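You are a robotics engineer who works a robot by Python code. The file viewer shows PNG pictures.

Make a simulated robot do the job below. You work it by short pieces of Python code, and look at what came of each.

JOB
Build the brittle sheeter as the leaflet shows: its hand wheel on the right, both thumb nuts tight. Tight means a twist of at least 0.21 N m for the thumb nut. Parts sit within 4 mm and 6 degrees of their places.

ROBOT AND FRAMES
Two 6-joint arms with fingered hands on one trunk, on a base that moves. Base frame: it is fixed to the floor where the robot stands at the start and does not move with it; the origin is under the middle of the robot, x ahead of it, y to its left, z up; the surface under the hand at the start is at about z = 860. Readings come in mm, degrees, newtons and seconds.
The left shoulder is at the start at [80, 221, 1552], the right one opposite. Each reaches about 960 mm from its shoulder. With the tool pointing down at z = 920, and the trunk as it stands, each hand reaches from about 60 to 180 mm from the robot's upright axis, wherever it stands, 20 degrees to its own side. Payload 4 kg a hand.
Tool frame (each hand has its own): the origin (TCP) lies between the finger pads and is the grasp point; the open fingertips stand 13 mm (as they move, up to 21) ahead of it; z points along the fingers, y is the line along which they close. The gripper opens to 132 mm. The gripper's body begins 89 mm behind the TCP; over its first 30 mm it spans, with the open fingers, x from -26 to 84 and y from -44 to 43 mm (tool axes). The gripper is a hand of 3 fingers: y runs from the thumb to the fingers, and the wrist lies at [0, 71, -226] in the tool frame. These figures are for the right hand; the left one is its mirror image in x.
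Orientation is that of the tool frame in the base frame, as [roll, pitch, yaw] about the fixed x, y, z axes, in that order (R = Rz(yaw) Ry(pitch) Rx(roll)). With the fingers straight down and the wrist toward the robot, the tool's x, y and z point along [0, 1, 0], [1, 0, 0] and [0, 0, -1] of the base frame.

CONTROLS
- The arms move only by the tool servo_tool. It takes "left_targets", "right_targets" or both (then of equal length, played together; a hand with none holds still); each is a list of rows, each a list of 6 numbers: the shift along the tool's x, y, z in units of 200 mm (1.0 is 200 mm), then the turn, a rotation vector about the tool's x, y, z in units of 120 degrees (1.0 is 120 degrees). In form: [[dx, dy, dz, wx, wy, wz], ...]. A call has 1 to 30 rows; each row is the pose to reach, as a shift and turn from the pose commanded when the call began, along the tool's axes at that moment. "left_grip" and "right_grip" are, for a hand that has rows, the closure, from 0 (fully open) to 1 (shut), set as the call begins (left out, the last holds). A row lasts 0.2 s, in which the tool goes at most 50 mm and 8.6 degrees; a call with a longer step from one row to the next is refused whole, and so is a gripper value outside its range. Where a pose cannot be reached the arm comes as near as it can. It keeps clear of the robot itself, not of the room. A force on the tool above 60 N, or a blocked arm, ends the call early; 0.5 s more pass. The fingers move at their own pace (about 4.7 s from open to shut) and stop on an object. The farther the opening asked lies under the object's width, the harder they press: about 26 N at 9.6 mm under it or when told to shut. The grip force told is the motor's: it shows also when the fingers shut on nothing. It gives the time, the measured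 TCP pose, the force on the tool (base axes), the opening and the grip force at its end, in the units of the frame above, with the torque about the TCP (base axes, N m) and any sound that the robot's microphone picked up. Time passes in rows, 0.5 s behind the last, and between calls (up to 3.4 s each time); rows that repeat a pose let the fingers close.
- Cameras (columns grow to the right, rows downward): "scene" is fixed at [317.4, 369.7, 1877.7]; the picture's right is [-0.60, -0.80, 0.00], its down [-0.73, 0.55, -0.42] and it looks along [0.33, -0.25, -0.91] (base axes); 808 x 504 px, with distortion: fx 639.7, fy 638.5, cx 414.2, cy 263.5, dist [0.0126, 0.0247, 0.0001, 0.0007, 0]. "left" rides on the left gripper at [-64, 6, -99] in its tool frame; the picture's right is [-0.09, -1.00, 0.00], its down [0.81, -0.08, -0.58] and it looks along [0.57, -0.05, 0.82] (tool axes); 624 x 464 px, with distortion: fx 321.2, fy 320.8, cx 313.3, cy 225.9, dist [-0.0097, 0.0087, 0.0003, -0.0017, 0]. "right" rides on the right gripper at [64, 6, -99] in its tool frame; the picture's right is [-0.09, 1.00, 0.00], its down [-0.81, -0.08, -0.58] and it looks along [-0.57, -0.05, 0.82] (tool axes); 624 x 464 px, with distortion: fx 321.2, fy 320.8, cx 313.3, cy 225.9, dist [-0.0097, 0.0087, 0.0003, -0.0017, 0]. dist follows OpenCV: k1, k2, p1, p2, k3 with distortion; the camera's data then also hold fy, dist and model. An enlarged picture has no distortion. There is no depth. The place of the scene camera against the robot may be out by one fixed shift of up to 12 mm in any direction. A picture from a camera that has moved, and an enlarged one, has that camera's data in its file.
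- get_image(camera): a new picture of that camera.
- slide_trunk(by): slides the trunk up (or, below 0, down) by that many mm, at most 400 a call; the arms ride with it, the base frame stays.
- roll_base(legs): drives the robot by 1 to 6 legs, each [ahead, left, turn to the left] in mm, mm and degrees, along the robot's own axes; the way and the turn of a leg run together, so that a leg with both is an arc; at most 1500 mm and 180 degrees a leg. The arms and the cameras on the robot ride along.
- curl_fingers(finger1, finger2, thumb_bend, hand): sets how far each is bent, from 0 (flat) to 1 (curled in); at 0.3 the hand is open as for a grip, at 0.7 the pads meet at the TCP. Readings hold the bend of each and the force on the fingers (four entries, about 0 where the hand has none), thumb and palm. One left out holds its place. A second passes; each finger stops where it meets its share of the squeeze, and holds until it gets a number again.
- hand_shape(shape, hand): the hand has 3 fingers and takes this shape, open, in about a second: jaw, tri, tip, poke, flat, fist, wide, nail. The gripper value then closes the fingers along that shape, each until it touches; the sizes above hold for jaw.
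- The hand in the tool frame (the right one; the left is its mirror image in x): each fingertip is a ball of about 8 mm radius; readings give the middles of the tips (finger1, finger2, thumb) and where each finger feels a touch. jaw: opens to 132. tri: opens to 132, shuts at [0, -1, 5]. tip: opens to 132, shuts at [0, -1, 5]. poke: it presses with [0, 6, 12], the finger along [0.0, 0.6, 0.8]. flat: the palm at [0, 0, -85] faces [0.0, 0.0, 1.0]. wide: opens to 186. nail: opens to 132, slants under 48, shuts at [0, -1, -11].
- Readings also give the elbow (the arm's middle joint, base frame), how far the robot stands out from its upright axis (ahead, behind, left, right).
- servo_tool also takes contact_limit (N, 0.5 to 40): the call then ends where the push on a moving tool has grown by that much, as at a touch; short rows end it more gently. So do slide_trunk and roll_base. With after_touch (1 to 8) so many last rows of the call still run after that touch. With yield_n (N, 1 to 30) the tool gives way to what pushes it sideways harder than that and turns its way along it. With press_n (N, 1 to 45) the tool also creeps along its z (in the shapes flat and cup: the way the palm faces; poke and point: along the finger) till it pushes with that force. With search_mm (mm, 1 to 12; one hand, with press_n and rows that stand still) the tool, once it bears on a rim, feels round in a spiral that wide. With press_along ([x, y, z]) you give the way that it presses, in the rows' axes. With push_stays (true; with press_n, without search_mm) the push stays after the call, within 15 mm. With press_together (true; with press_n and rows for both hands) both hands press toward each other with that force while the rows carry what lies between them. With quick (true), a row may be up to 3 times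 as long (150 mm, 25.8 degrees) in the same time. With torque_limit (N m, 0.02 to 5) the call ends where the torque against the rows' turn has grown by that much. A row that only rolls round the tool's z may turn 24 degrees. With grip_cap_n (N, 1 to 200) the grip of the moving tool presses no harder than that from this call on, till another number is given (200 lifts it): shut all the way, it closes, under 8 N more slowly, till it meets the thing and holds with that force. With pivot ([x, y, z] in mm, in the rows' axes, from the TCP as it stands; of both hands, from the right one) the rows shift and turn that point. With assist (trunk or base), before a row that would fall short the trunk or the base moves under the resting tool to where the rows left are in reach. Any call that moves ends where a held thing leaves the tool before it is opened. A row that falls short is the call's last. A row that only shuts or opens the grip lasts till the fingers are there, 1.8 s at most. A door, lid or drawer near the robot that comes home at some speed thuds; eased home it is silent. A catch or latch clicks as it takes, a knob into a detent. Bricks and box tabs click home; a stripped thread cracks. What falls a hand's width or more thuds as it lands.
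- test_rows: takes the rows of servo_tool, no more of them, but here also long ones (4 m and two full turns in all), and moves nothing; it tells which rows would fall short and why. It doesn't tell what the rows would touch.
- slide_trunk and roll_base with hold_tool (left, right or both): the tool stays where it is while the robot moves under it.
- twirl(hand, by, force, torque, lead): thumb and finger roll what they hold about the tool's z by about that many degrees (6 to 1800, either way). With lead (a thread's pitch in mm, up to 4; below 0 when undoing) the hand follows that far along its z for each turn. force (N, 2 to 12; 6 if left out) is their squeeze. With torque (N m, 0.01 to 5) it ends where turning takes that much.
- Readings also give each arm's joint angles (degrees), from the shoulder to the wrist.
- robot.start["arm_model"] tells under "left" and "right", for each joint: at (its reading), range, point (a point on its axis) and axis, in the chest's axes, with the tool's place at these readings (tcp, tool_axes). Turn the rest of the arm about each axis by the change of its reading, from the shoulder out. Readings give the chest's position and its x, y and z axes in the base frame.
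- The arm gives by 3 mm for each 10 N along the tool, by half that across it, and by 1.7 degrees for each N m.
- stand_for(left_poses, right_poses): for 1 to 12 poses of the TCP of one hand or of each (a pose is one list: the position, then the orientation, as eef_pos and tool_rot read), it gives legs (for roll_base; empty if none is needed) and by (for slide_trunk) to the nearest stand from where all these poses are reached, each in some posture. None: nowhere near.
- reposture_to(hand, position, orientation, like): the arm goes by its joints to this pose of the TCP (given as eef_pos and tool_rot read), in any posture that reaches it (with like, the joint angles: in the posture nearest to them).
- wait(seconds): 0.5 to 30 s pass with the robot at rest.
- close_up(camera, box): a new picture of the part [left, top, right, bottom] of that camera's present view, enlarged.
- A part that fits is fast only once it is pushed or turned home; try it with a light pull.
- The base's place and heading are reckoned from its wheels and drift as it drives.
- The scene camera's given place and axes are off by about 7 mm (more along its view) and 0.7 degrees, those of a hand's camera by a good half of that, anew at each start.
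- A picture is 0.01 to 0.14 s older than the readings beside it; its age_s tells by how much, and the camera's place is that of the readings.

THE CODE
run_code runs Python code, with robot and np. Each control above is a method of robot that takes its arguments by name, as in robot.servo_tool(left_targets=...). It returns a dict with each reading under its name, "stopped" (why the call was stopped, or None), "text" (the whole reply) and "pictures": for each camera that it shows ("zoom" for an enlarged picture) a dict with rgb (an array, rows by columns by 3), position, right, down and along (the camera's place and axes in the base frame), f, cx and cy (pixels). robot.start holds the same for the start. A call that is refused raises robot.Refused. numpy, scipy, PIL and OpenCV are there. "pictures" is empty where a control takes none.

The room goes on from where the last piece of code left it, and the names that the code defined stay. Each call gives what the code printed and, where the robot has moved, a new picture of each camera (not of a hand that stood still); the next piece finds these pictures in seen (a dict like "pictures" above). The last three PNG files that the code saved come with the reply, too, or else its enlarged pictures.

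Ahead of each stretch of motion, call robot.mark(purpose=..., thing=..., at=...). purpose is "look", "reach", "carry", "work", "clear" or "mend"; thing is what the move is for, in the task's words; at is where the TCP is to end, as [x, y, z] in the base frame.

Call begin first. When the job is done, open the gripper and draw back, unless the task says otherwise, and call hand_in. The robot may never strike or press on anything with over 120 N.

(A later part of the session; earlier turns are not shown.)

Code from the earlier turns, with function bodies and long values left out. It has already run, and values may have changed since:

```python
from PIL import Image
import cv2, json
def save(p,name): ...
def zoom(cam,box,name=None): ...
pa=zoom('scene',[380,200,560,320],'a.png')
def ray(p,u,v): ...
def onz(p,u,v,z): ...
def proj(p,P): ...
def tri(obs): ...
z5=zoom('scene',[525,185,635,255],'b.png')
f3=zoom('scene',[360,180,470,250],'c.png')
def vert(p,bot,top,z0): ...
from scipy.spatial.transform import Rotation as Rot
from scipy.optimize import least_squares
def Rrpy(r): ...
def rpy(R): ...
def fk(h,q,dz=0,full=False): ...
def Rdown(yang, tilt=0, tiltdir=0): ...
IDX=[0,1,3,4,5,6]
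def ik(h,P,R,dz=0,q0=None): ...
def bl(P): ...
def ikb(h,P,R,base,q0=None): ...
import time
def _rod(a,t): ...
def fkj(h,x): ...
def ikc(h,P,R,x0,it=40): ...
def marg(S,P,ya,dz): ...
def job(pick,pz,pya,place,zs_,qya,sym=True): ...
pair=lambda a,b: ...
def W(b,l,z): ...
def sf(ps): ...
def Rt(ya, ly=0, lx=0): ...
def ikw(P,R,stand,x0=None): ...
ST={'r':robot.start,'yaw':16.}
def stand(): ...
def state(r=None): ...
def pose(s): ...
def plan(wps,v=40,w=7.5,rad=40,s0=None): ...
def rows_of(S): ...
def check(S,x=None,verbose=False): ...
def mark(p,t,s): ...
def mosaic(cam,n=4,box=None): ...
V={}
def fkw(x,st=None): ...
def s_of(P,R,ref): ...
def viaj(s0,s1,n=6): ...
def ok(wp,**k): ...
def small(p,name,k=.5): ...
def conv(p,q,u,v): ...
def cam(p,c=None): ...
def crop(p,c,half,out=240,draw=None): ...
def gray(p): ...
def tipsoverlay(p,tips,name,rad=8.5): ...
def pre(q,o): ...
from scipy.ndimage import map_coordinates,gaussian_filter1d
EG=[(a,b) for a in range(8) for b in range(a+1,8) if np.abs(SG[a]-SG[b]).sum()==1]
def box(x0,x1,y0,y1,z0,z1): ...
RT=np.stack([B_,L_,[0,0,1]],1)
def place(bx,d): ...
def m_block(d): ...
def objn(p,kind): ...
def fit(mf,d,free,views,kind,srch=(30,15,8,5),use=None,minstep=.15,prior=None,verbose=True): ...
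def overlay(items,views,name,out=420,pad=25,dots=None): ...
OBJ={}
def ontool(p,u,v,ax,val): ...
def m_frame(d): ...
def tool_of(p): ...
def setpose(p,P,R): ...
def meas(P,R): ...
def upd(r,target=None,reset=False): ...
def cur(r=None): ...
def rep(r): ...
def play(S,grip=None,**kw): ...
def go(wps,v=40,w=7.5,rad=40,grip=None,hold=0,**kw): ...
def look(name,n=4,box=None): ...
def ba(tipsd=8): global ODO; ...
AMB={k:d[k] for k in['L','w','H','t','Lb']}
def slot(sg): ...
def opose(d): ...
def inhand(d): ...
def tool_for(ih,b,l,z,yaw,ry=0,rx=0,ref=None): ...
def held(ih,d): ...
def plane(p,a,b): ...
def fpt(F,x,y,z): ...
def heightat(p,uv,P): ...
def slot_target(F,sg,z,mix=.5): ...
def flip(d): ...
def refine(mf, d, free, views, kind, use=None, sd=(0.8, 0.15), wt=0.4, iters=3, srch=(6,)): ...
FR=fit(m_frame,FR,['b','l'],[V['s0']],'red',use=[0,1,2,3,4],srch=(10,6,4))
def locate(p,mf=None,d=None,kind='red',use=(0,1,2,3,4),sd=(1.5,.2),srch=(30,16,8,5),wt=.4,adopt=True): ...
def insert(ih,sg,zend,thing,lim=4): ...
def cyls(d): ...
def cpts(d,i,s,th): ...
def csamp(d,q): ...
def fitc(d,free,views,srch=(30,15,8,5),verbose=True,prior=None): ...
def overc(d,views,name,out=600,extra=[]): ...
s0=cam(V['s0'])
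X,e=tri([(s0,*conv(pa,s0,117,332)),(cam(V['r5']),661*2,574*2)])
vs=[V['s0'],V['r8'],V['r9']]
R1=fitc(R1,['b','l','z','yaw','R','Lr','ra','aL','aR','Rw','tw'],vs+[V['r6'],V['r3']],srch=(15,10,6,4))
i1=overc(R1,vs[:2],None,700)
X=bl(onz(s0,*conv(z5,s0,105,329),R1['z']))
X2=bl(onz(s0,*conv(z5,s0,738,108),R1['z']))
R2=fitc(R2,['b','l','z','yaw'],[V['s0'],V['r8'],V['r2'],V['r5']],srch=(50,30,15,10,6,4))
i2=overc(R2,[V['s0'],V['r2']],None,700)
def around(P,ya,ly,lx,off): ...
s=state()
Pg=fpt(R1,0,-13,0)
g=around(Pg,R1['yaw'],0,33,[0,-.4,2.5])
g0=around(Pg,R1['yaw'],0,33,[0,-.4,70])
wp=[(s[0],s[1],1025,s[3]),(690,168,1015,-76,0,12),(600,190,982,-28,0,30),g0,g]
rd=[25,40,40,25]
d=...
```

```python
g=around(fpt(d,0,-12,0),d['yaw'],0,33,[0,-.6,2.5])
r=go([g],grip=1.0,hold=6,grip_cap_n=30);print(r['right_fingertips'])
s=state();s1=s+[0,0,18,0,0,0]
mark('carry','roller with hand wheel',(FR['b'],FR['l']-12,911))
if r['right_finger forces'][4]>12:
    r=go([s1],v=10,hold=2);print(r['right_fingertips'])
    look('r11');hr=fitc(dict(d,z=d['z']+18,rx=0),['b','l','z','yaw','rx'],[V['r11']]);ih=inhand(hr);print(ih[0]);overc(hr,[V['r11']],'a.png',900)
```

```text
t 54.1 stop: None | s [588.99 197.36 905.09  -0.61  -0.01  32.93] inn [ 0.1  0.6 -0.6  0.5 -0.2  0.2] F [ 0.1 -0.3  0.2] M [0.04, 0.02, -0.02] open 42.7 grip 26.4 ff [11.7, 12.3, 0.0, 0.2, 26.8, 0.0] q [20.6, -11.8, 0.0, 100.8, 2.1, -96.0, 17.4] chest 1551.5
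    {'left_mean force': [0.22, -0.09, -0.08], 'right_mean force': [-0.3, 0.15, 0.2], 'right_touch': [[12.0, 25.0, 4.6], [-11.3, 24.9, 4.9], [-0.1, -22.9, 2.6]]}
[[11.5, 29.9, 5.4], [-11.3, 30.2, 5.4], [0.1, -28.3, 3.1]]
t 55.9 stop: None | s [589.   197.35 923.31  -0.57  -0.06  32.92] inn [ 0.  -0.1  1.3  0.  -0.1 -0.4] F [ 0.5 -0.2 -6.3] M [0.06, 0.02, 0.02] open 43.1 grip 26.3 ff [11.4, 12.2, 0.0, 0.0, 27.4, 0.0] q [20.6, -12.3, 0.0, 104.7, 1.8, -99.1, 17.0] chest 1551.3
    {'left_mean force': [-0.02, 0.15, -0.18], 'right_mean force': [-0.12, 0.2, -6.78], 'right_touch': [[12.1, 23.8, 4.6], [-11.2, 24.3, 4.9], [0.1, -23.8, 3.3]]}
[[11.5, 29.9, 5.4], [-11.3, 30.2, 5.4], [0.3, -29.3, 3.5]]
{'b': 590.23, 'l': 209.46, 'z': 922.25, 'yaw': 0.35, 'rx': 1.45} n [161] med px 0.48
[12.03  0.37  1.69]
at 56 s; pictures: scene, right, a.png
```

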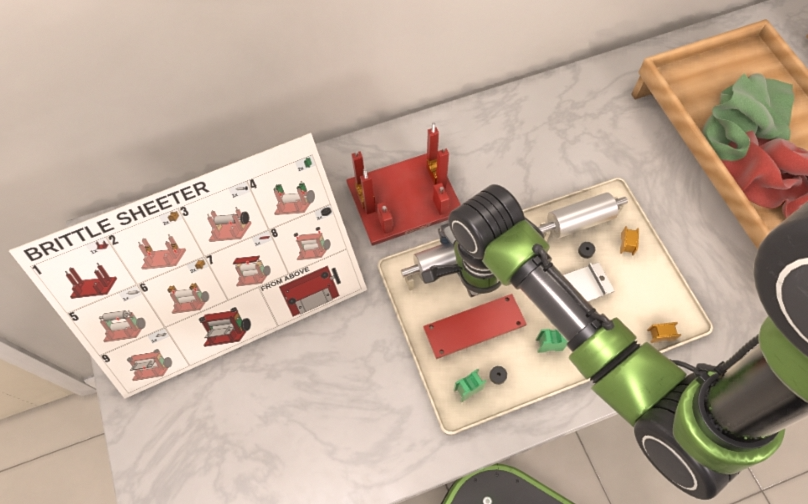

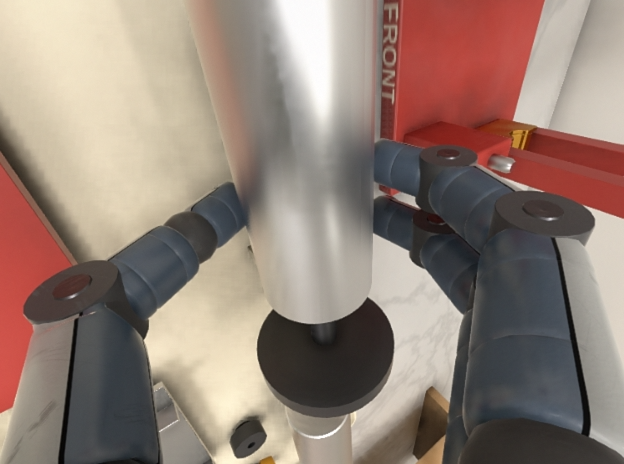

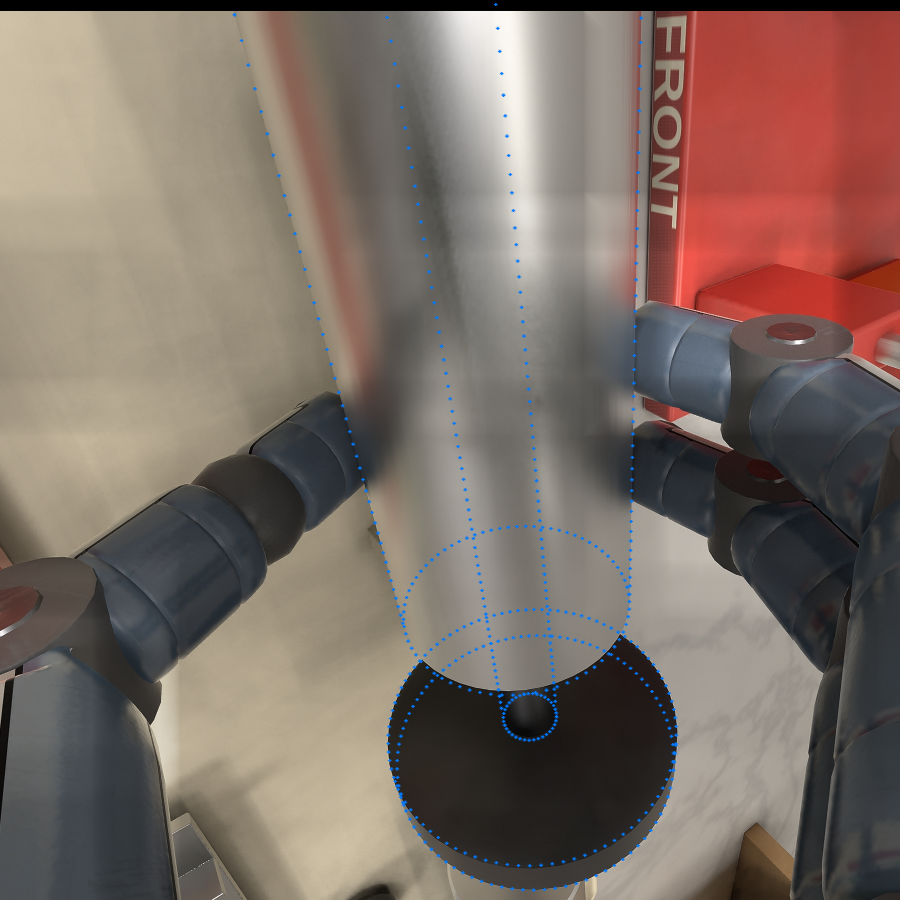

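```python
def tool_roll(ih,z,lx=33,db=0,dl=0):
    # keep the lean; the roller may turn about its own axis
    best=min((tool_for(ih,FR['b']+db,FR['l']+dl,z,FR['yaw'],ry=a) for a in np.arange(-10,10.1,.25)),key=lambda t:abs(t[5]-lx));return best
t=tool_roll(ih,945);t0=tool_roll(ih,1030);print(t)
wp=[(625,203,975,t[3],t[4],38),t0+[-55,0,0,0,0,4],t0+[0,0,0,0,0,2],t];rd=[30,25,10]
if ok(wp,rad=rd,v=25):
    r=go(wp,rad=rd,v=25,hold=1)
    look('r12');V['s12']=mosaic('scene',6,[330,100,500,260]);locate(V['r12'])
    hr=fitc(held(ih,hr),['b','l','z','yaw','rx'],[V['r12']]);ih=inhand(hr);print(ih[0])
    hs=fitc(hr,['b','l','yaw'],[V['s12']],srch=(10,6,4))
    overc(hr,[V['r12'],V['s12']],'a.png',750,[m_frame(FR)]);small(V['r12'],'b.png')
```

```text
[768.57 215.05 946.54  -1.46  -1.56  32.95]
rows 14 jmin [  19.  -11.   76.   -1. -112.   15.] jmax [ 24.  16. 108.   2. -99.  19.] err 0.2
t 60.0 stop: None | s [768.4  215.01 946.59  -1.46  -1.62  32.97] inn [-1.  -0.2  0.3 -0.2 -0.3 -0.2] F [-0.  -0.6 -5.9] M [0.05, -0.02, 0.02] open 43.0 grip 25.8 ff [11.7, 11.8, 0.1, 0.0, 27.3, 0.0] q [23.9, 15.2, 0.0, 77.2, -0.1, -99.3, 14.6] chest 1551.4
    {'right_touch': [[12.2, 23.5, 4.6], [-10.6, 23.9, 5.7], [0.0, -22.5, 3.4]]}
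locate [-1.93  4.45  1.06 -0.04 -0.05 -0.04] n 69 med 0.22
{'b': 767.5, 'l': 232.49, 'z': 945.83, 'yaw': -0.84, 'rx': -0.66} n [152] med px 0.48
[13.27 -0.05  1.71]
{'b': 769.0, 'l': 231.43, 'yaw': -1.06} n [123] med px 1.07
at 60 s; pictures: scene, right, a.png, b.png
```

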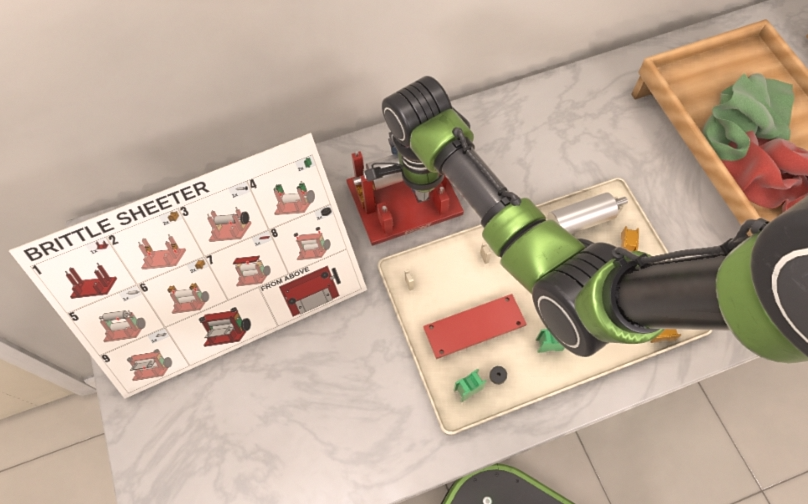

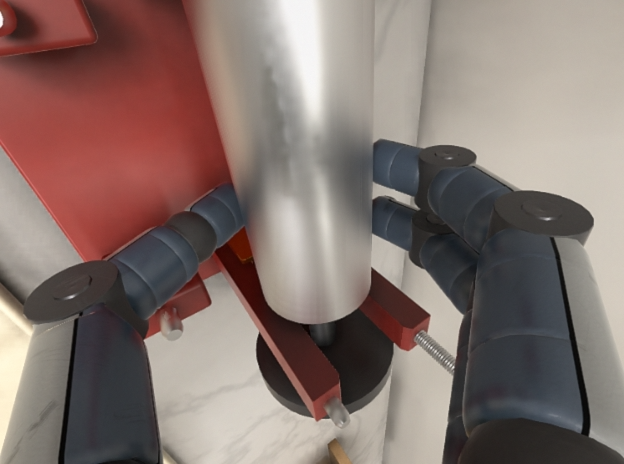

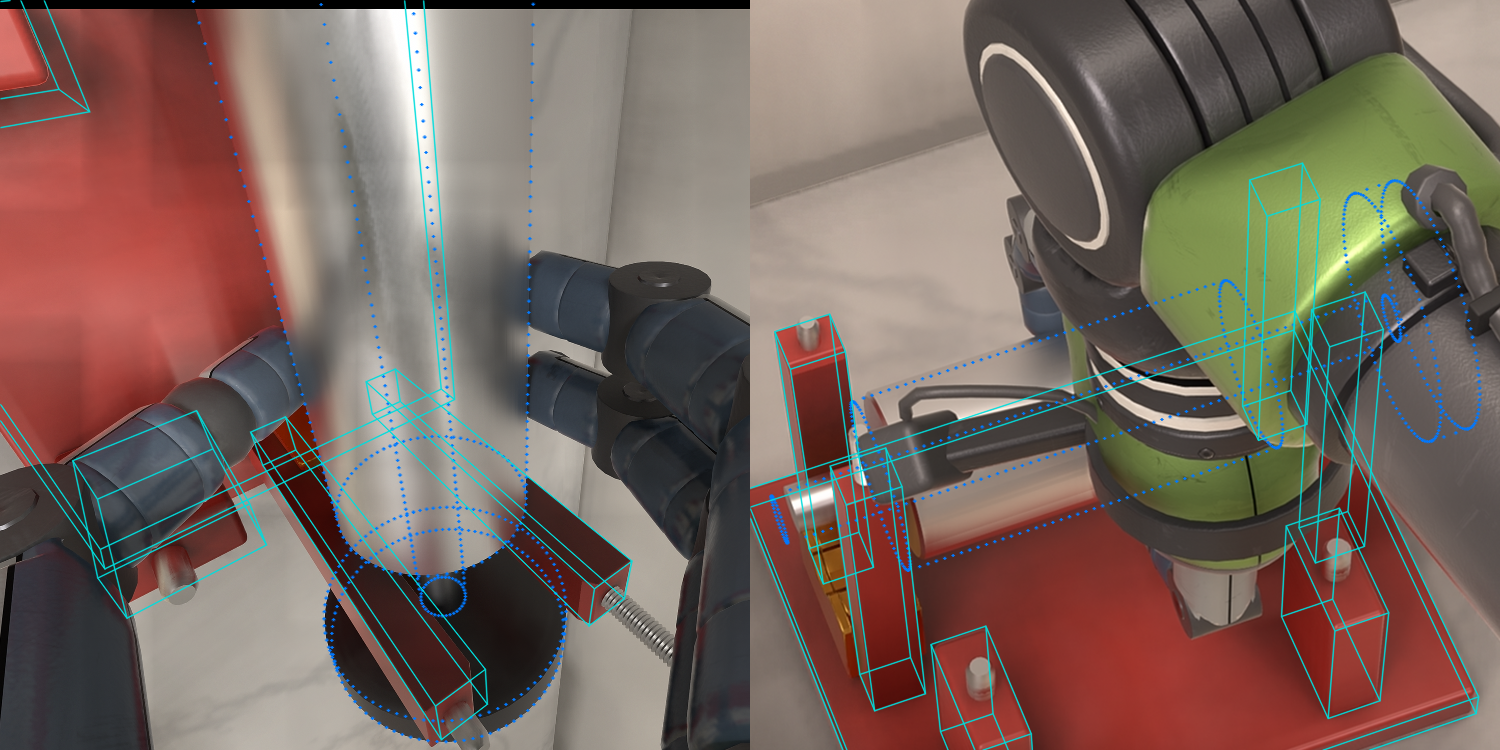

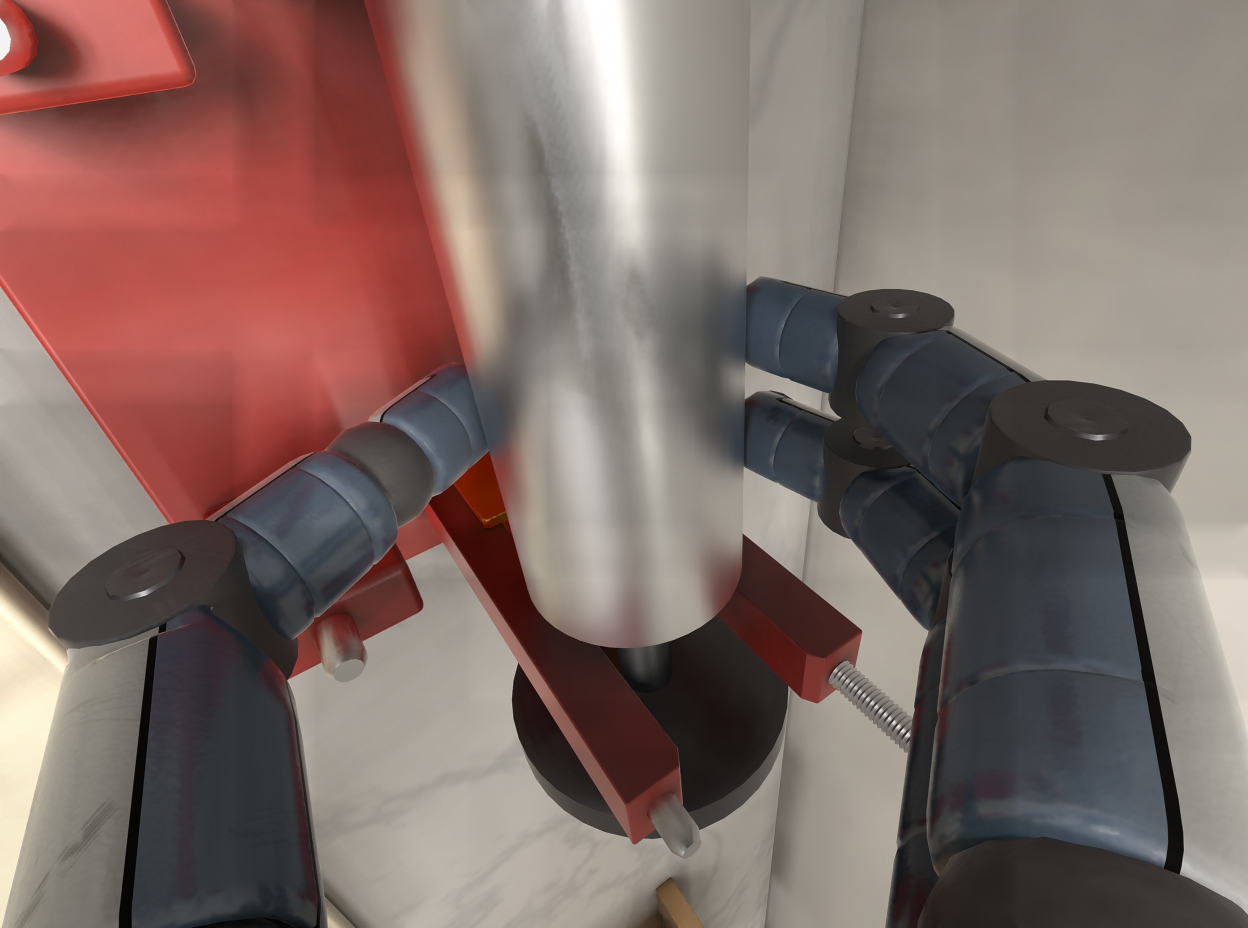

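```python
setpose(V['r12'],*pose([768.4,215.0,946.6,-1.46,-1.62,32.97]))
def pnp(p,pts,sd=(1.5,.2),px=2.,adopt=True):
    P0,R0=p['tool'];X=np.array([a for a,_ in pts]);U=np.array([b for _,b in pts],float)
    def vv(x):
        q=dict(p);setpose(q,P0+RT@x[:3],Rot.from_rotvec(RT@np.radians(x[3:])).as_matrix()@R0);return q
    s=least_squares(lambda x:np.r_[(proj(cam(vv(x)),X)-U).ravel()/px,x/np.repeat(sd,3)],np.zeros(6));print('pnp',s.x.round(2),(s.fun[:-6]*px).round(1))
    setpose(p,*vv(s.x)['tool'])
    if adopt: ST['C']=p['tool'];ST['var']=.03
X,Y,pw,pd,H=FR['X'],FR['Y'],FR['pw']/2,FR['pd']/2,FR['H']
pnp(V['r12'],[(fpt(FR,-X-pd,-Y-pw,H),(633*2,845*2)),(fpt(FR,-X-pd,-Y+pw,H),(625*2,805*2)),(fpt(FR,X+pd,-Y+pw,H),(863*2,630*2)),(fpt(FR,-X,-Y,H+8.8),(686*2,846*2))])
locate(V['r12'],use=(2,3),srch=(8,5))
hr=fitc(held(ih,hr),['b','l','z','yaw','rx'],[V['r12']],srch=(8,5));ih=inhand(hr);print(ih[0])
hs=fitc(hr,['b','l'],[V['s12']],srch=(10,6,4))
overc(hr,[V['r12'],V['s12']],'a.png',750,[m_frame(FR)]);
```

```text
pnp [ 1.29 -0.93 -0.6   0.02  0.1  -0.02] [-1.4 -1.3 -2.  -1.2 -1.8  0.8  5.   1.8]
locate [ 0.01  0.24 -0.07  0.01 -0.2   0.  ] n 75 med 0.17
{'b': 770.92, 'l': 227.38, 'z': 944.13, 'yaw': -0.81, 'rx': -0.47} n [151] med px 0.49
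[13.14 -0.04  1.68]
{'b': 770.11, 'l': 228.2} n [140] med px 0.87
at 60 s; pictures: a.png
```

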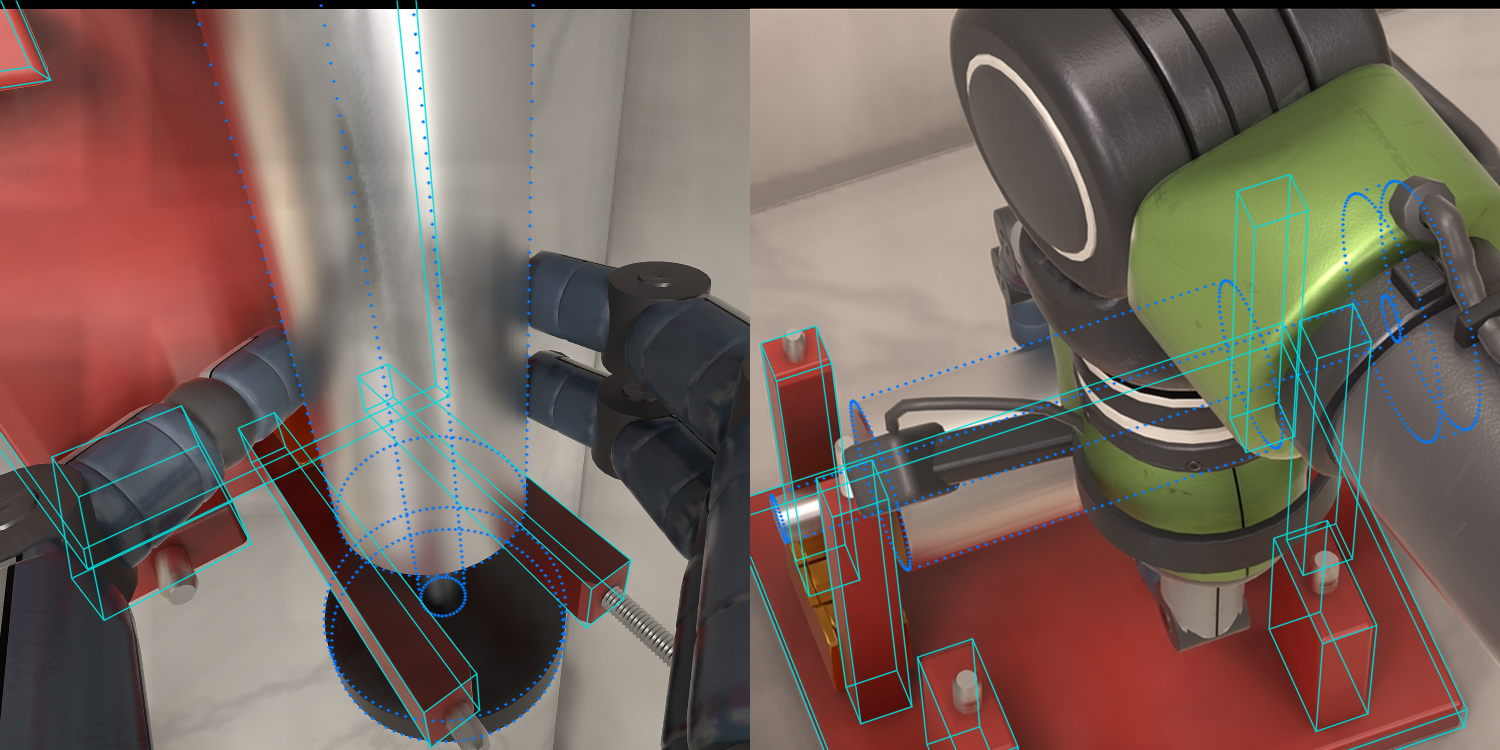

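```python
hr.update(b=770.6,l=227.8);ih=inhand(hr)
t=tool_roll(ih,903);mark('carry','roller with hand wheel',tool_roll(ih,908))
S=np.r_[plan([tool_roll(ih,938),tool_roll(ih,914)],v=5,rad=2),[tool_roll(ih,z) for z in np.arange(912.5,902.9,-1.5)]]
r=play(S,contact_limit=4);print(held(ih,{}))
look('r13');V['s13']=mosaic('scene',6,[330,100,500,260]);locate(V['r13'],use=(2,3),srch=(12,8,5))
hr=fitc(held(ih,hr),['b','l','z','yaw','rx'],[V['r13']],srch=(12,8,5));overc(hr,[V['r13'],V['s13']],'a.png',750,[m_frame(FR)]);
```

```text
t 63.6 stop: stopped in row 15 (right hand): the force on the tool changed by as much as was asked; the commanded pose now lies on the row's line, as far along as the tool got | s [768.53 214.14 910.39  -1.35  -1.3   32.8 ] inn [-0.7  0.6  5.2  0.1 -0.2 -0. ] F [-0.   0.1 -5.6] M [0.05, 0.05, 0.02] open 43.0 grip 26.1 ff [11.8, 12.1, 0.0, 0.0, 26.9, 0.0] q [24.2, 16.1, 0.0, 69.8, 0.6, -93.0, 14.2] chest 1551.4
    {'right_touch': [[12.4, 24.4, 5.2], [-12.1, 23.8, 4.6], [-0.3, -22.4, 3.0]], 'stopped in row 15 (right hand)': "the force on the tool changed by as much as was asked; the commanded pose now lies on the row's line, as far along as the tool got"}
{'b': np.float64(769.3951426025168), 'l': np.float64(227.64024230218615), 'z': np.float64(908.664790313568), 'yaw': np.float64(-0.6791037448955407), 'ry': np.float64(0.14627224306485395), 'rx': np.float64(-0.18690046020819379)}
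locate [-0.91  0.01 -0.   -0.    0.01 -0.02] n 32 med 0.03
{'b': 767.54, 'l': 227.48, 'z': 908.65, 'yaw': -0.68, 'rx': -0.26} n [143] med px 0.52
at 64 s; pictures: scene, right, a.png
```

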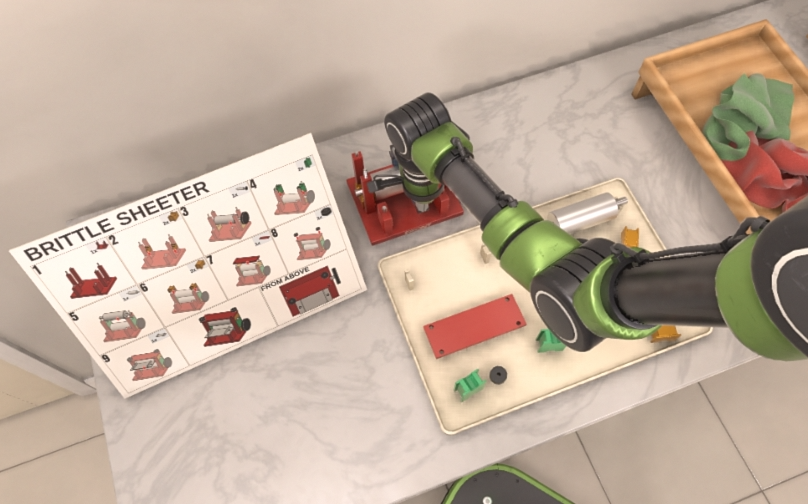

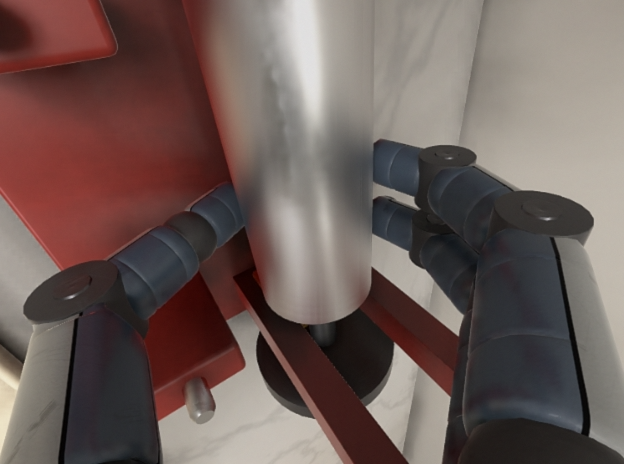

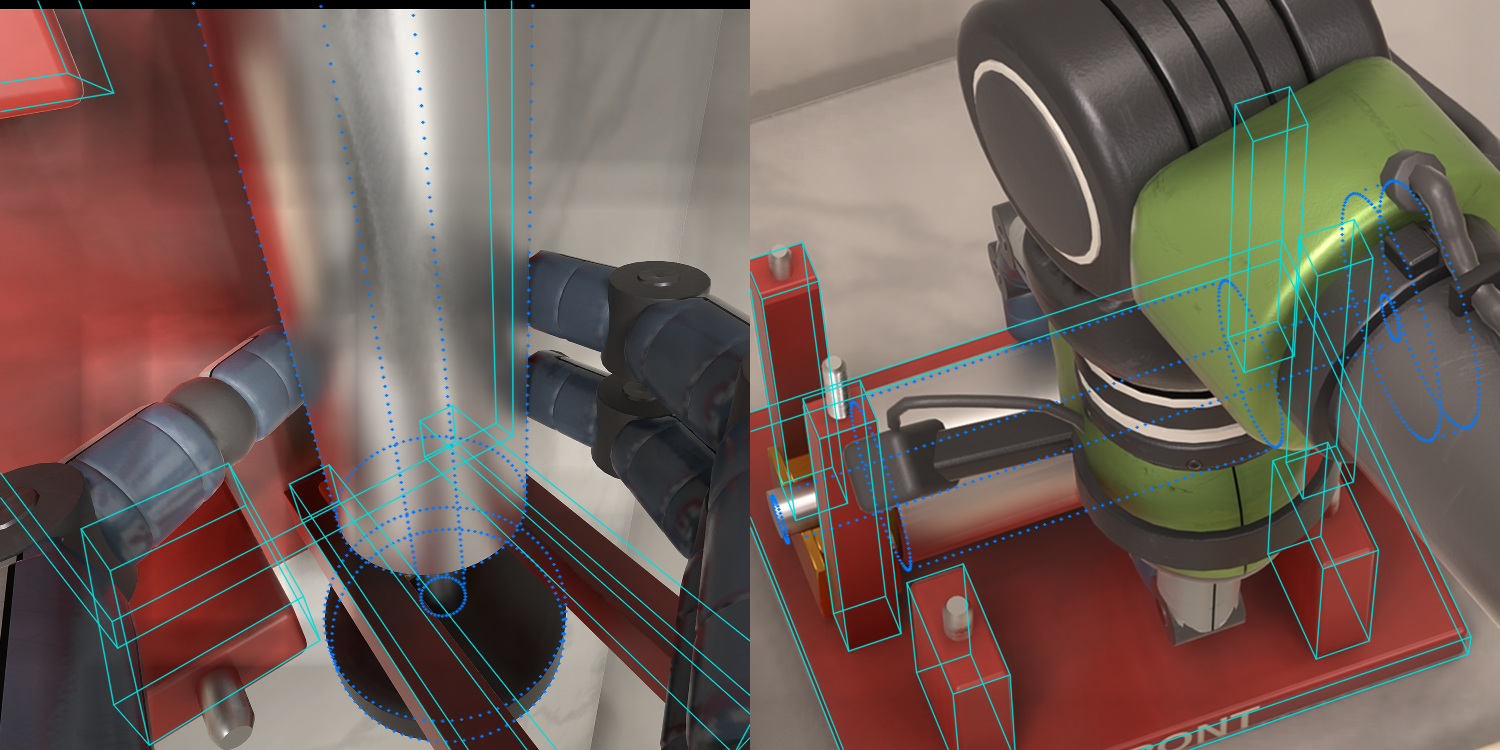

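```python
ST['C']=pose([769.0,214.1,910.4,-1.3,-1.2,32.9]);ST['var']=.5
for n,vs in dict(G1=('s0','r2','r3','r4'),G2=('s0','r2','r5','r6','r8')).items():
    OBJ[n]=fit(m_block,dict(OBJ[n],L=41.3,w=22.9,t=2.7,Lb=32),['b','l','z','yaw','H'],[V[k] for k in vs],'green',srch=(15,8,5))
st=stand();print(st)
for n,yas in dict(G1=(-90,-270),G2=(-90,)).items():
    o=OBJ[n]
    for dy in yas:
        for ly,lx in [(0,0),(0,4),(0,10),(15,0),(-15,0),(15,4),(-15,4),(15,8),(-15,8)]:
            x0=[30,-38,115,10,-45,165] if dy==-270 else None
            x,e=ikw(W(o['b'],o['l'],909),Rt(o['yaw']+dy,ly,lx),st,x0);x2,e=ikw(W(o['b'],o['l'],909),Rt(o['yaw']+dy,ly,lx),(*st[:3],33),x0);print(n,round(o['yaw']+dy),ly,lx,x.round(0),'up',x2.round(0)[4:])
print(bl(Rt(-90,15,0)[:,2]))
Image.new('RGB',(8,8)).save('a.png')
```

```text
{'b': 407.08, 'l': 108.23, 'z': 863.87, 'yaw': 72.7, 'H': 53.02} n [72, 92, 102, 234] med px 0.59
{'b': 388.81, 'l': 260.28, 'z': 865.92, 'yaw': 100.25, 'H': 51.5} n [69, 86, 118, 126, 76] med px 0.82
(np.float64(36.19236150688159), np.float64(237.93098362456956), 37.25, -0.8999999999998636)
G1 -17 0 0 [  43.  -21.  109.    9. -127.   15.] up [-122.   14.]
G1 -17 0 4 [  42.  -24.  111.    9. -123.   15.] up [-118.   14.]
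G1 -17 0 10 [  40.  -27.  114.    8. -116.   16.] up [-111.   15.]
G1 -17 15 0 [  57.  -22.  108.   12. -127.   -4.] up [-122.   -5.]
G1 -17 -15 0 [  30.  -18.  105.    6. -129.   32.] up [-124.   31.]
G1 -17 15 4 [  57.  -24.  110.   12. -123.   -4.] up [-118.   -6.]
G1 -17 -15 4 [  28.  -20.  108.    5. -126.   33.] up [-120.   32.]
G1 -17 15 8 [  58.  -27.  113.   12. -119.   -5.] up [-114.   -6.]
G1 -17 -15 8 [  26.  -23.  110.    4. -122.   34.] up [-117.   33.]
G1 -197 0 0 [ 27. -42. 120. -25. -44. 220.] up [-40. 223.]
G1 -197 0 4 [ 31. -40. 120. -19. -48. 213.] up [-44. 215.]
G1 -197 0 10 [ 34. -36. 119. -12. -55. 205.] up [-50. 206.]
G1 -197 15 0 [  6. -36. 116. -42. -67. 236.] up [-63. 239.]
G1 -197 -15 0 [ 60. -43. 119.  24. -38. 166.] up [-34. 162.]
G1 -197 15 4 [ 10. -34. 116. -37. -68. 230.] up [-64. 233.]
G1 -197 -15 4 [ 60. -41. 119.  22. -44. 168.] up [-40. 165.]
G1 -197 15 8 [ 14. -32. 116. -33. -70. 224.] up [-65. 228.]
G1 -197 -15 8 [ 60. -38. 118.  20. -50. 170.] up [-45. 168.]
G2 10 0 0 [   1.  -16.  105.   20. -125.   32.] up [-119.   30.]
G2 10 0 4 [  -0.  -18.  107.   18. -121.   32.] up [-116.   30.]
G2 10 0 10 [  -3.  -21.  110.   16. -115.   33.] up [-110.   32.]
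G2 10 15 0 [  13.  -19.  106.   24. -123.   15.] up [-118.   13.]
G2 10 -15 0 [  -9.  -11.   99.   16. -128.   46.] up [-123.   45.]
G2 10 15 4 [  12.  -21.  108.   23. -119.   15.] up [-114.   13.]
G2 10 -15 4 [ -11.  -13.  102.   14. -126.   47.] up [-120.   45.]
G2 10 15 8 [  12.  -23.  110.   23. -114.   16.] up [-109.   13.]
G2 10 -15 8 [ -13.  -15.  104.   12. -123.   47.] up [-117.   46.]
[ 0.26  0.   -0.97]
at 64 s; pictures: a.png
```

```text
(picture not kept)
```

```python
GRN=dict(L=41.3,w=22.9,t=2.7,Lb=32,H=52.5)
s=state();o=OBJ['G1'];ya=o['yaw']+90
back=s+np.r_[-85*np.sin(np.radians(33)),0,85*np.cos(np.radians(33)),0,0,0]
wp=[back,(625,195,992,35,0,32),(505,140,992,108,0,3),(o['b'],o['l'],975,ya),(o['b'],o['l'],909.5,ya)];rd=[15,50,50,30]
if ok(wp,rad=rd):
    mark('clear','roller with hand wheel',back);r=play([s],grip=0.56);print(r['right_fingertips'])
    mark('reach','green spacer block',wp[-1]);r=go(wp,rad=rd,hold=1)
    look('r14');V['s14']=mosaic('scene',6,[330,100,500,260])
    d=fit(m_block,{**o,**GRN},['b','l','z','yaw'],[V['r14']],'green')
    hr=fitc(dict(hr,b=770,rx=0),['b','l','yaw'],[V['s14']],srch=(12,8,5));overc(hr,[V['s14']],'a.png',900);small(V['s14'],'b.png',1)
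```

```text
rows 28 jmin [  18.  -43.   73.  -36. -116. -142.] jmax [ 29.  15. 130.   1. -44.  15.] err 0.1
right hand would fall short: row 21, 22, 23, 24, 25, 26, 27, 28 (row 21: the arm would meet the robot's body; short by 8.0 mm and 5.0 degrees; no clear posture reaches the last pose from here; it does with the base 100.0 mm ahead and 0.0 to the left; it does with the tool turned by [-8.0, -13.0, 0.0] degrees about the base axes; with assist the robot looks for a place from which the rows are in reach)
right fingertips at the last pose, as now bent (base frame): [[390.0, 0.0, 904.0], [403.0, 20.0, 904.0], [445.0, -22.0, 906.0]]
at 64 s; pictures: scene
```

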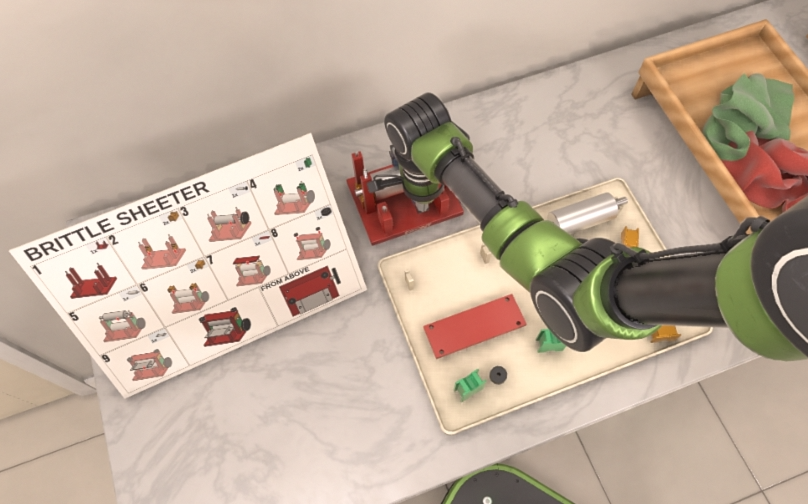

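```python
for n in['G1','G2']:
    o=OBJ[n]
    for ly in[0,10,20,25,30]:
        print(n,ly,[ (lx,int(round(ikw(W(o['b'],o['l'],908),Rt(o['yaw']-90,ly,lx),(*st[:3],34))[0][4]))) for lx in(0,3,5,7,10)],ikw(W(o['b'],o['l'],908),Rt(o['yaw']-90,ly,5),(*st[:3],34))[0].round(0))
for sg,ly,lx in[(1,22,5),(-1,0,10)]:
    for z in(953,1060): print(sg,z,ikw(W(*slot(sg),z),Rt(-90.5,ly,lx),(*st[:3],34))[0].round(0))
print(ST['r']['trunk travel left (down, up)'])
```

```text
G1 0 [(0, -121), (3, -118), (5, -116), (7, -114), (10, -111)] [  42.  -23.  105.    8. -116.   14.]
G1 10 [(0, -121), (3, -118), (5, -116), (7, -114), (10, -110)] [  52.  -24.  105.   10. -116.    1.]
G1 20 [(0, -122), (3, -119), (5, -117), (7, -115), (10, -112)] [  62.  -23.  103.   13. -117.  -12.]
G1 25 [(0, -123), (3, -120), (5, -119), (7, -117), (10, -114)] [  67.  -22.  101.   14. -119.  -18.]
G1 30 [(0, -124), (3, -122), (5, -120), (7, -118), (10, -115)] [  72.  -21.   98.   15. -120.  -24.]
G2 0 [(0, -119), (3, -116), (5, -115), (7, -113), (10, -110)] [  -1.  -18.  101.   17. -115.   30.]
G2 10 [(0, -118), (3, -115), (5, -113), (7, -111), (10, -107)] [   8.  -20.  102.   20. -113.   19.]
G2 20 [(0, -117), (3, -114), (5, -112), (7, -110), (10, -107)] [  17.  -21.  101.   24. -112.    7.]
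G2 25 [(0, -118), (3, -115), (5, -113), (7, -111), (10, -107)] [  21.  -21.  100.   26. -113.    0.]
G2 30 [(0, -118), (3, -115), (5, -114), (7, -111), (10, -108)] [  26.  -21.   98.   27. -114.   -6.]
1 953 [ 21.  15.  71.  32. -59.  90.]
1 1060 [ 21.  14.  90.  28. -74. 100.]
-1 953 [ 35.  26.  57.  30. -83.  89.]
-1 1060 [ 35.  25.  77.  30. -99.  98.]
[-804.0, 36.0]
at 64 s; pictures: none, as the robot has not moved
```

```python
s=state();back=s+np.r_[-55*np.sin(np.radians(33)),0,55*np.cos(np.radians(33)),0,0,0]
mark('clear','roller with hand wheel',back+[0,0,34,0,0,0])
r=play(np.r_[[s]*5,plan([back],v=20)],grip=0.56);print(r['right_fingertips'])
if not r['stopped']:
    P,R=cur();r=upd(robot.slide_trunk(by=34),(P+[0,0,34],R));rep(r)
V['s14']=mosaic('scene',6,[330,100,500,260]);small(V['s14'],'b.png',1);small(look('r14'),'a.png')
```

```text
t 66.9 stop: None | s [738.11 214.2  955.73  -1.35  -1.24  32.86] inn [-2.6  0.3 -2.2  0.1 -0.2  0.1] F [ 0.9 -0.6  0.5] M [0.02, -0.03, 0.02] open 57.6 grip 0.0 ff [0.0, 0.0, 0.0, 0.0, 0.0, 0.1] q [23.3, 10.4, 0.0, 85.0, 0.7, -102.5, 15.2] chest 1552.0
[[11.9, 36.1, 4.5], [-11.9, 37.1, 4.8], [-0.3, -38.5, 3.6]]
t 67.9 stop: None | s [737.66 214.24 989.57  -1.38  -1.25  32.85] inn [-1.5  0.1 -0.5  0.1 -0.1  0. ] F [-0.3 -0.9  0.3] M [-0.01, -0.03, 0.0] open 57.6 grip 0.1 ff [0.0, 0.1, 0.0, 0.0, 0.0, 0.0] q [23.3, 10.4, 0.0, 84.8, 0.7, -102.4, 15.3] chest 1586.1
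at 68 s; pictures: scene, right, left, b.png, a.png
```

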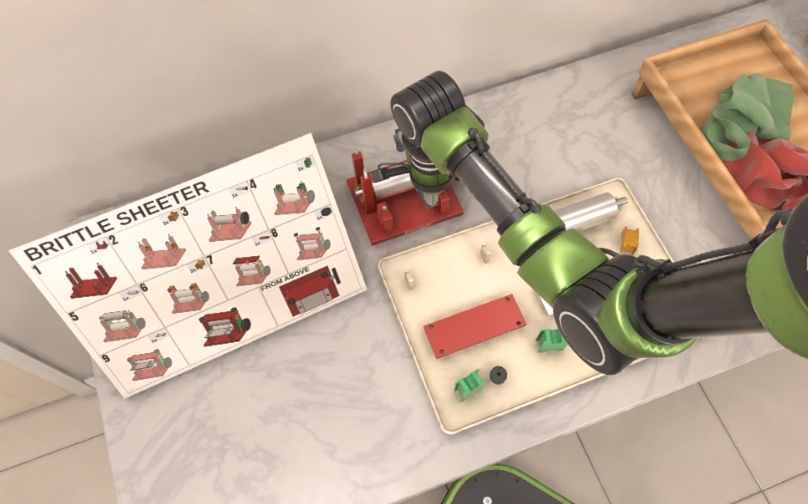

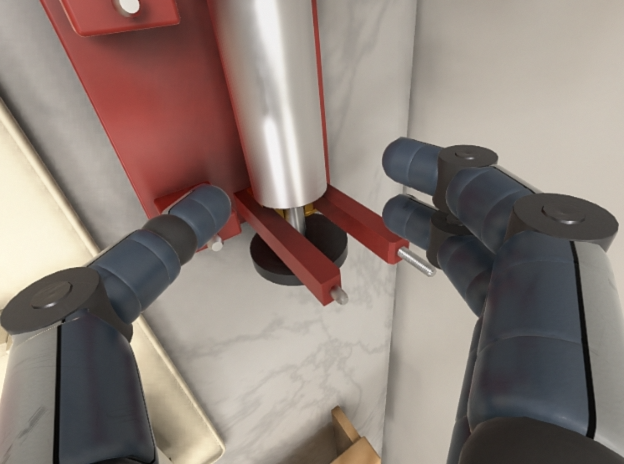

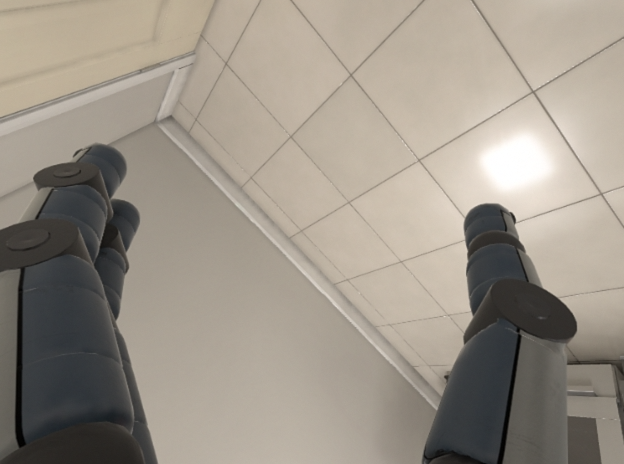

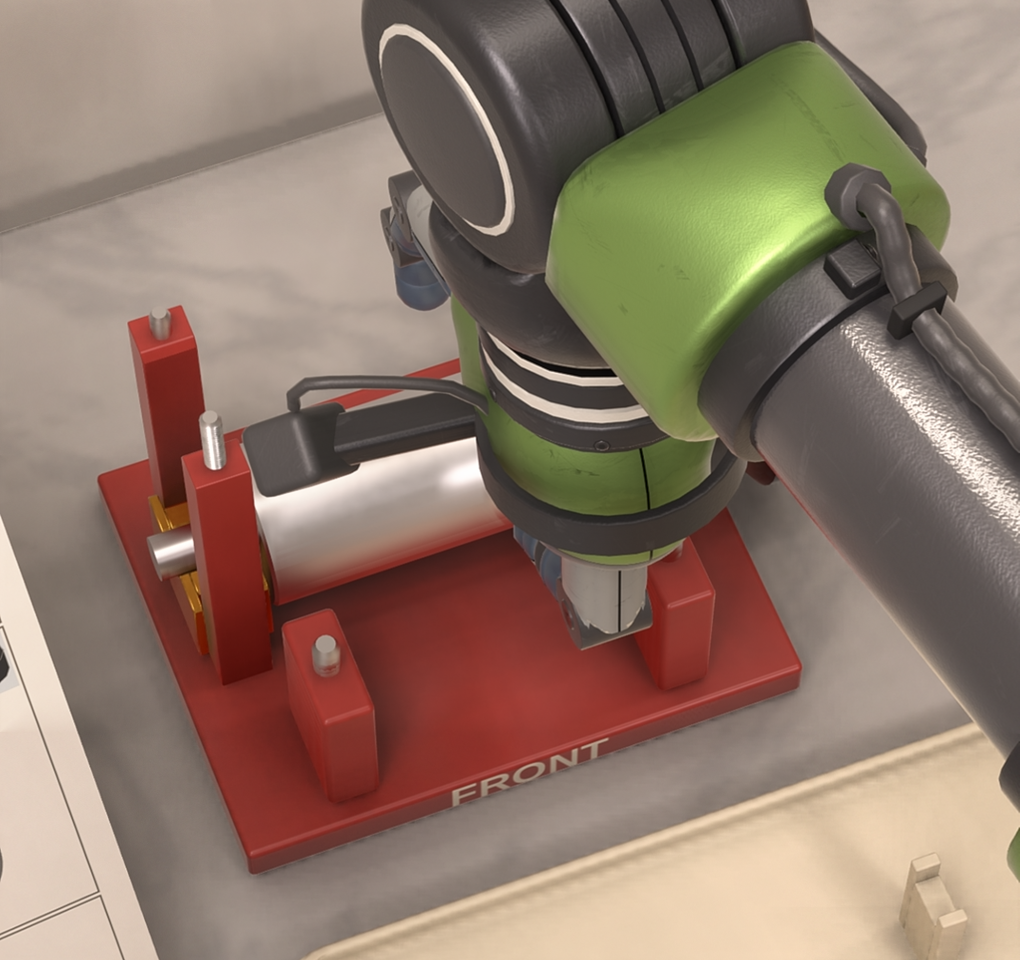

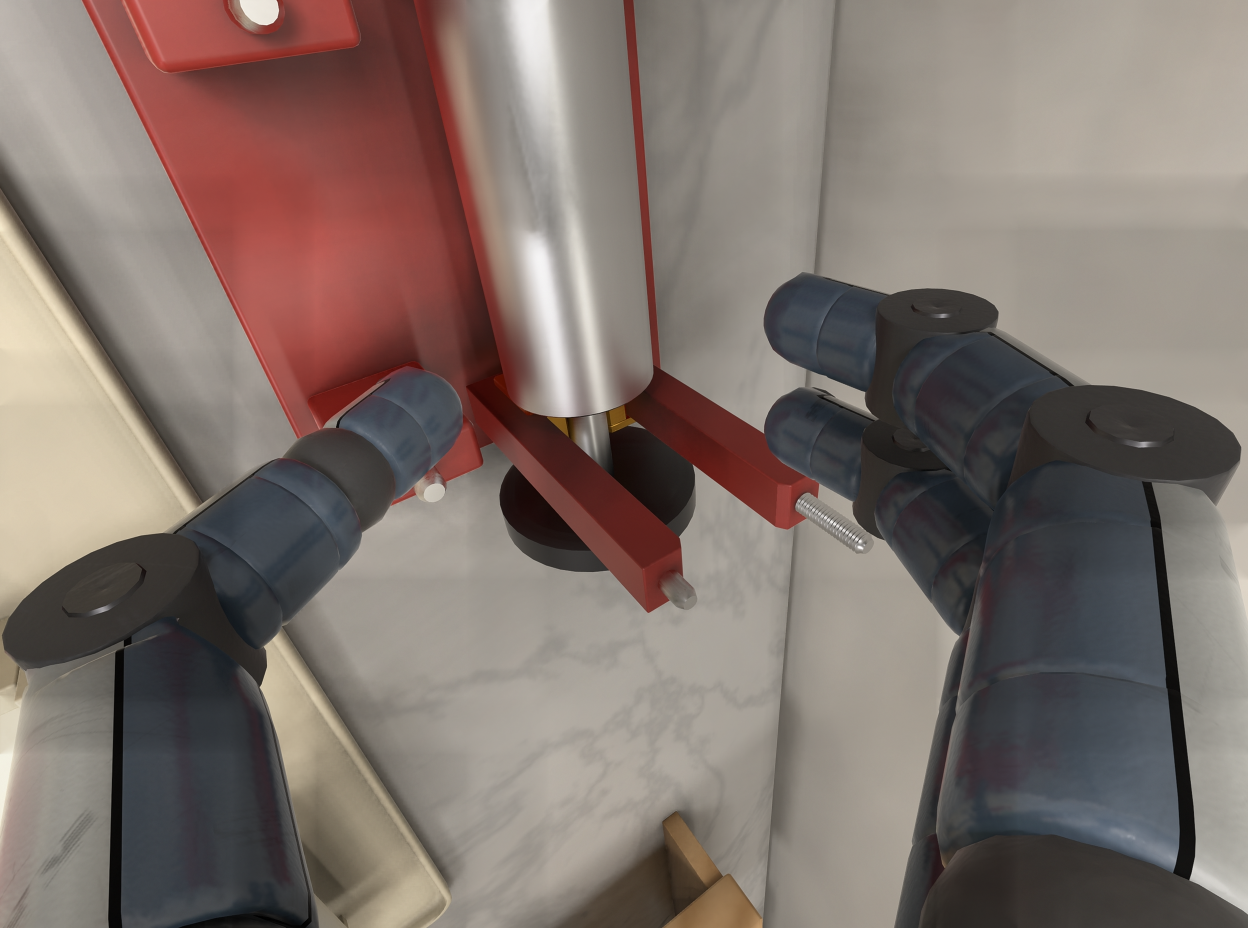

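```python
pnp(V['r14'],[(fpt(FR,-X-pd,-Y-pw,H),(648*2,613*2)),(fpt(FR,-X-pd,-Y+pw,H),(644*2,567*2)),(fpt(FR,X+pd,-Y+pw,H),(818*2,480*2)),(fpt(FR,-X,-Y,H+8.8),(688*2,601*2))],adopt=False)
locate(V['r14'],use=(2,3),srch=(8,5))
d=fitc(dict(hr,b=770,l=227.5,z=908.5,rx=0),['b','l','z','yaw','rx'],[V['r14'],V['s14']],srch=(15,8,5))
s0=cam(V['s0']);FPIN={}
for n,a,b in[('L',(181,198),(259,8)),('R',(596,60),(434,492))]:
    P,e=tri([(s0,*conv(f3,s0,*a)),(cam(V['r14']),b[0]*2+.5,b[1]*2+.5)]);Pf,Rf=opose(FR);FPIN[n]=Rf.T@(P-Pf);print(n,bl(P),e,FPIN[n])
o=OBJ['G1'];ya=o['yaw']-90
g=around(W(o['b'],o['l'],904),ya,0,9.5,[0,-.7,4]);g0=around(W(o['b'],o['l'],955),ya,0,20,[0,-.7,4])
wp=[(560,160,980,-10,0,28),g0,g];rd=[50,18]
if ok(wp,rad=rd):
    mark('reach','green spacer block',g);r=go(wp,rad=rd,hold=1,grip=0.66)
    look('r15');d=fit(m_block,{**o,**GRN},['b','l','z','yaw'],[V['r15']],'green');overlay([m_block(d)],[V['r15']],'a.png',700,100)
```

```text
pnp [-2.19  4.35  1.27 -0.01  0.42  0.53] [ 0.5 -0.8 -0.3  6.7 -1.6 -9.8  0.9  2.2]
locate [ 1.96 -4.18 -2.64  0.09 -0.25 -0.18] n 105 med 0.55
{'b': 769.12, 'l': 228.48, 'z': 908.48, 'yaw': -0.34, 'rx': -0.1} n [205, 175] med px 0.69
L [709.75 279.38 936.99] [0.58, 0.58] [-60.86  51.78  63.37]
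R [709.21 175.56 936.39] [0.19, 0.19] [-60.38 -52.04  62.77]
rows 12 jmin [  23.  -32.   87.    1. -111.   15.] jmax [  41.    9.  119.    7. -104.   23.] err 0.1
right hand would fall short: row 9, 10, 11, 12 (row 9: the arm would meet the robot's body; short by 38.0 mm and 3.0 degrees; the last pose is in reach with the trunk moved by -750.0 mm; with assist the robot looks for a place from which the rows are in reach)
right fingertips at the last pose, as now bent (base frame): [[459.0, -15.0, 909.0], [446.0, -36.0, 909.0], [391.0, 15.0, 898.0]]
at 68 s; pictures: scene
```

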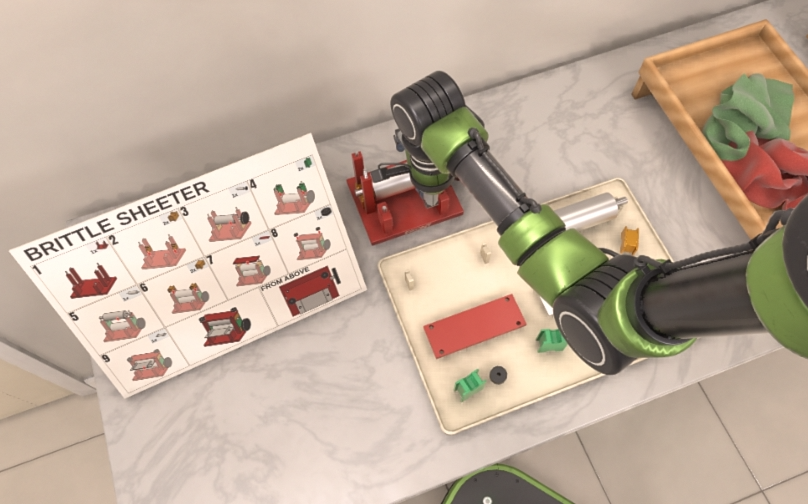

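```python
import re
def test_joint(path):
    P0,R0=cur();rows=[]
    for x in path:
        P,R=fkw(x);rows.append([float(v) for v in np.r_[R0.T@(P-P0)/200,np.degrees(Rot.from_matrix(R0.T@R).as_rotvec())/120]])
    t=robot.test_rows(right_targets=rows)['text'];m=re.search(r'\(row (\d+): ([^;]*)',t)
    return (path[int(m.group(1))-1].round(0),m.group(2)) if m else None
q=np.array(ST['r']['right_joint angles'])[IDX];t0_=time.time()
for j1 in[-20,0,10,20,30,40,50,60,70]:
    a=np.array([j1,-10,100,0,-95,15.]);b=np.array([j1,-52,125,0,-80,15.])
    print(j1,test_joint(np.r_[np.linspace(q,a,9)[1:],np.linspace(a,b,22)[1:]]),round(time.time()-t0_))
```

```text
-20 None 0
0 None 0
10 None 0
20 (array([ 20., -28., 111.,   0., -89.,  15.]), "the arm would meet the robot's body") 1
30 (array([ 30., -26., 110.,   0., -89.,  15.]), "the arm would meet the robot's body") 1
40 (array([ 40., -26., 110.,   0., -89.,  15.]), "the arm would meet the robot's body") 2
50 (array([ 50., -26., 110.,   0., -89.,  15.]), "the arm would meet the robot's body") 2
60 (array([ 60., -32., 113.,   0., -87.,  15.]), "the arm would meet the robot's body") 3
70 None 3
at 68 s; pictures: scene
```

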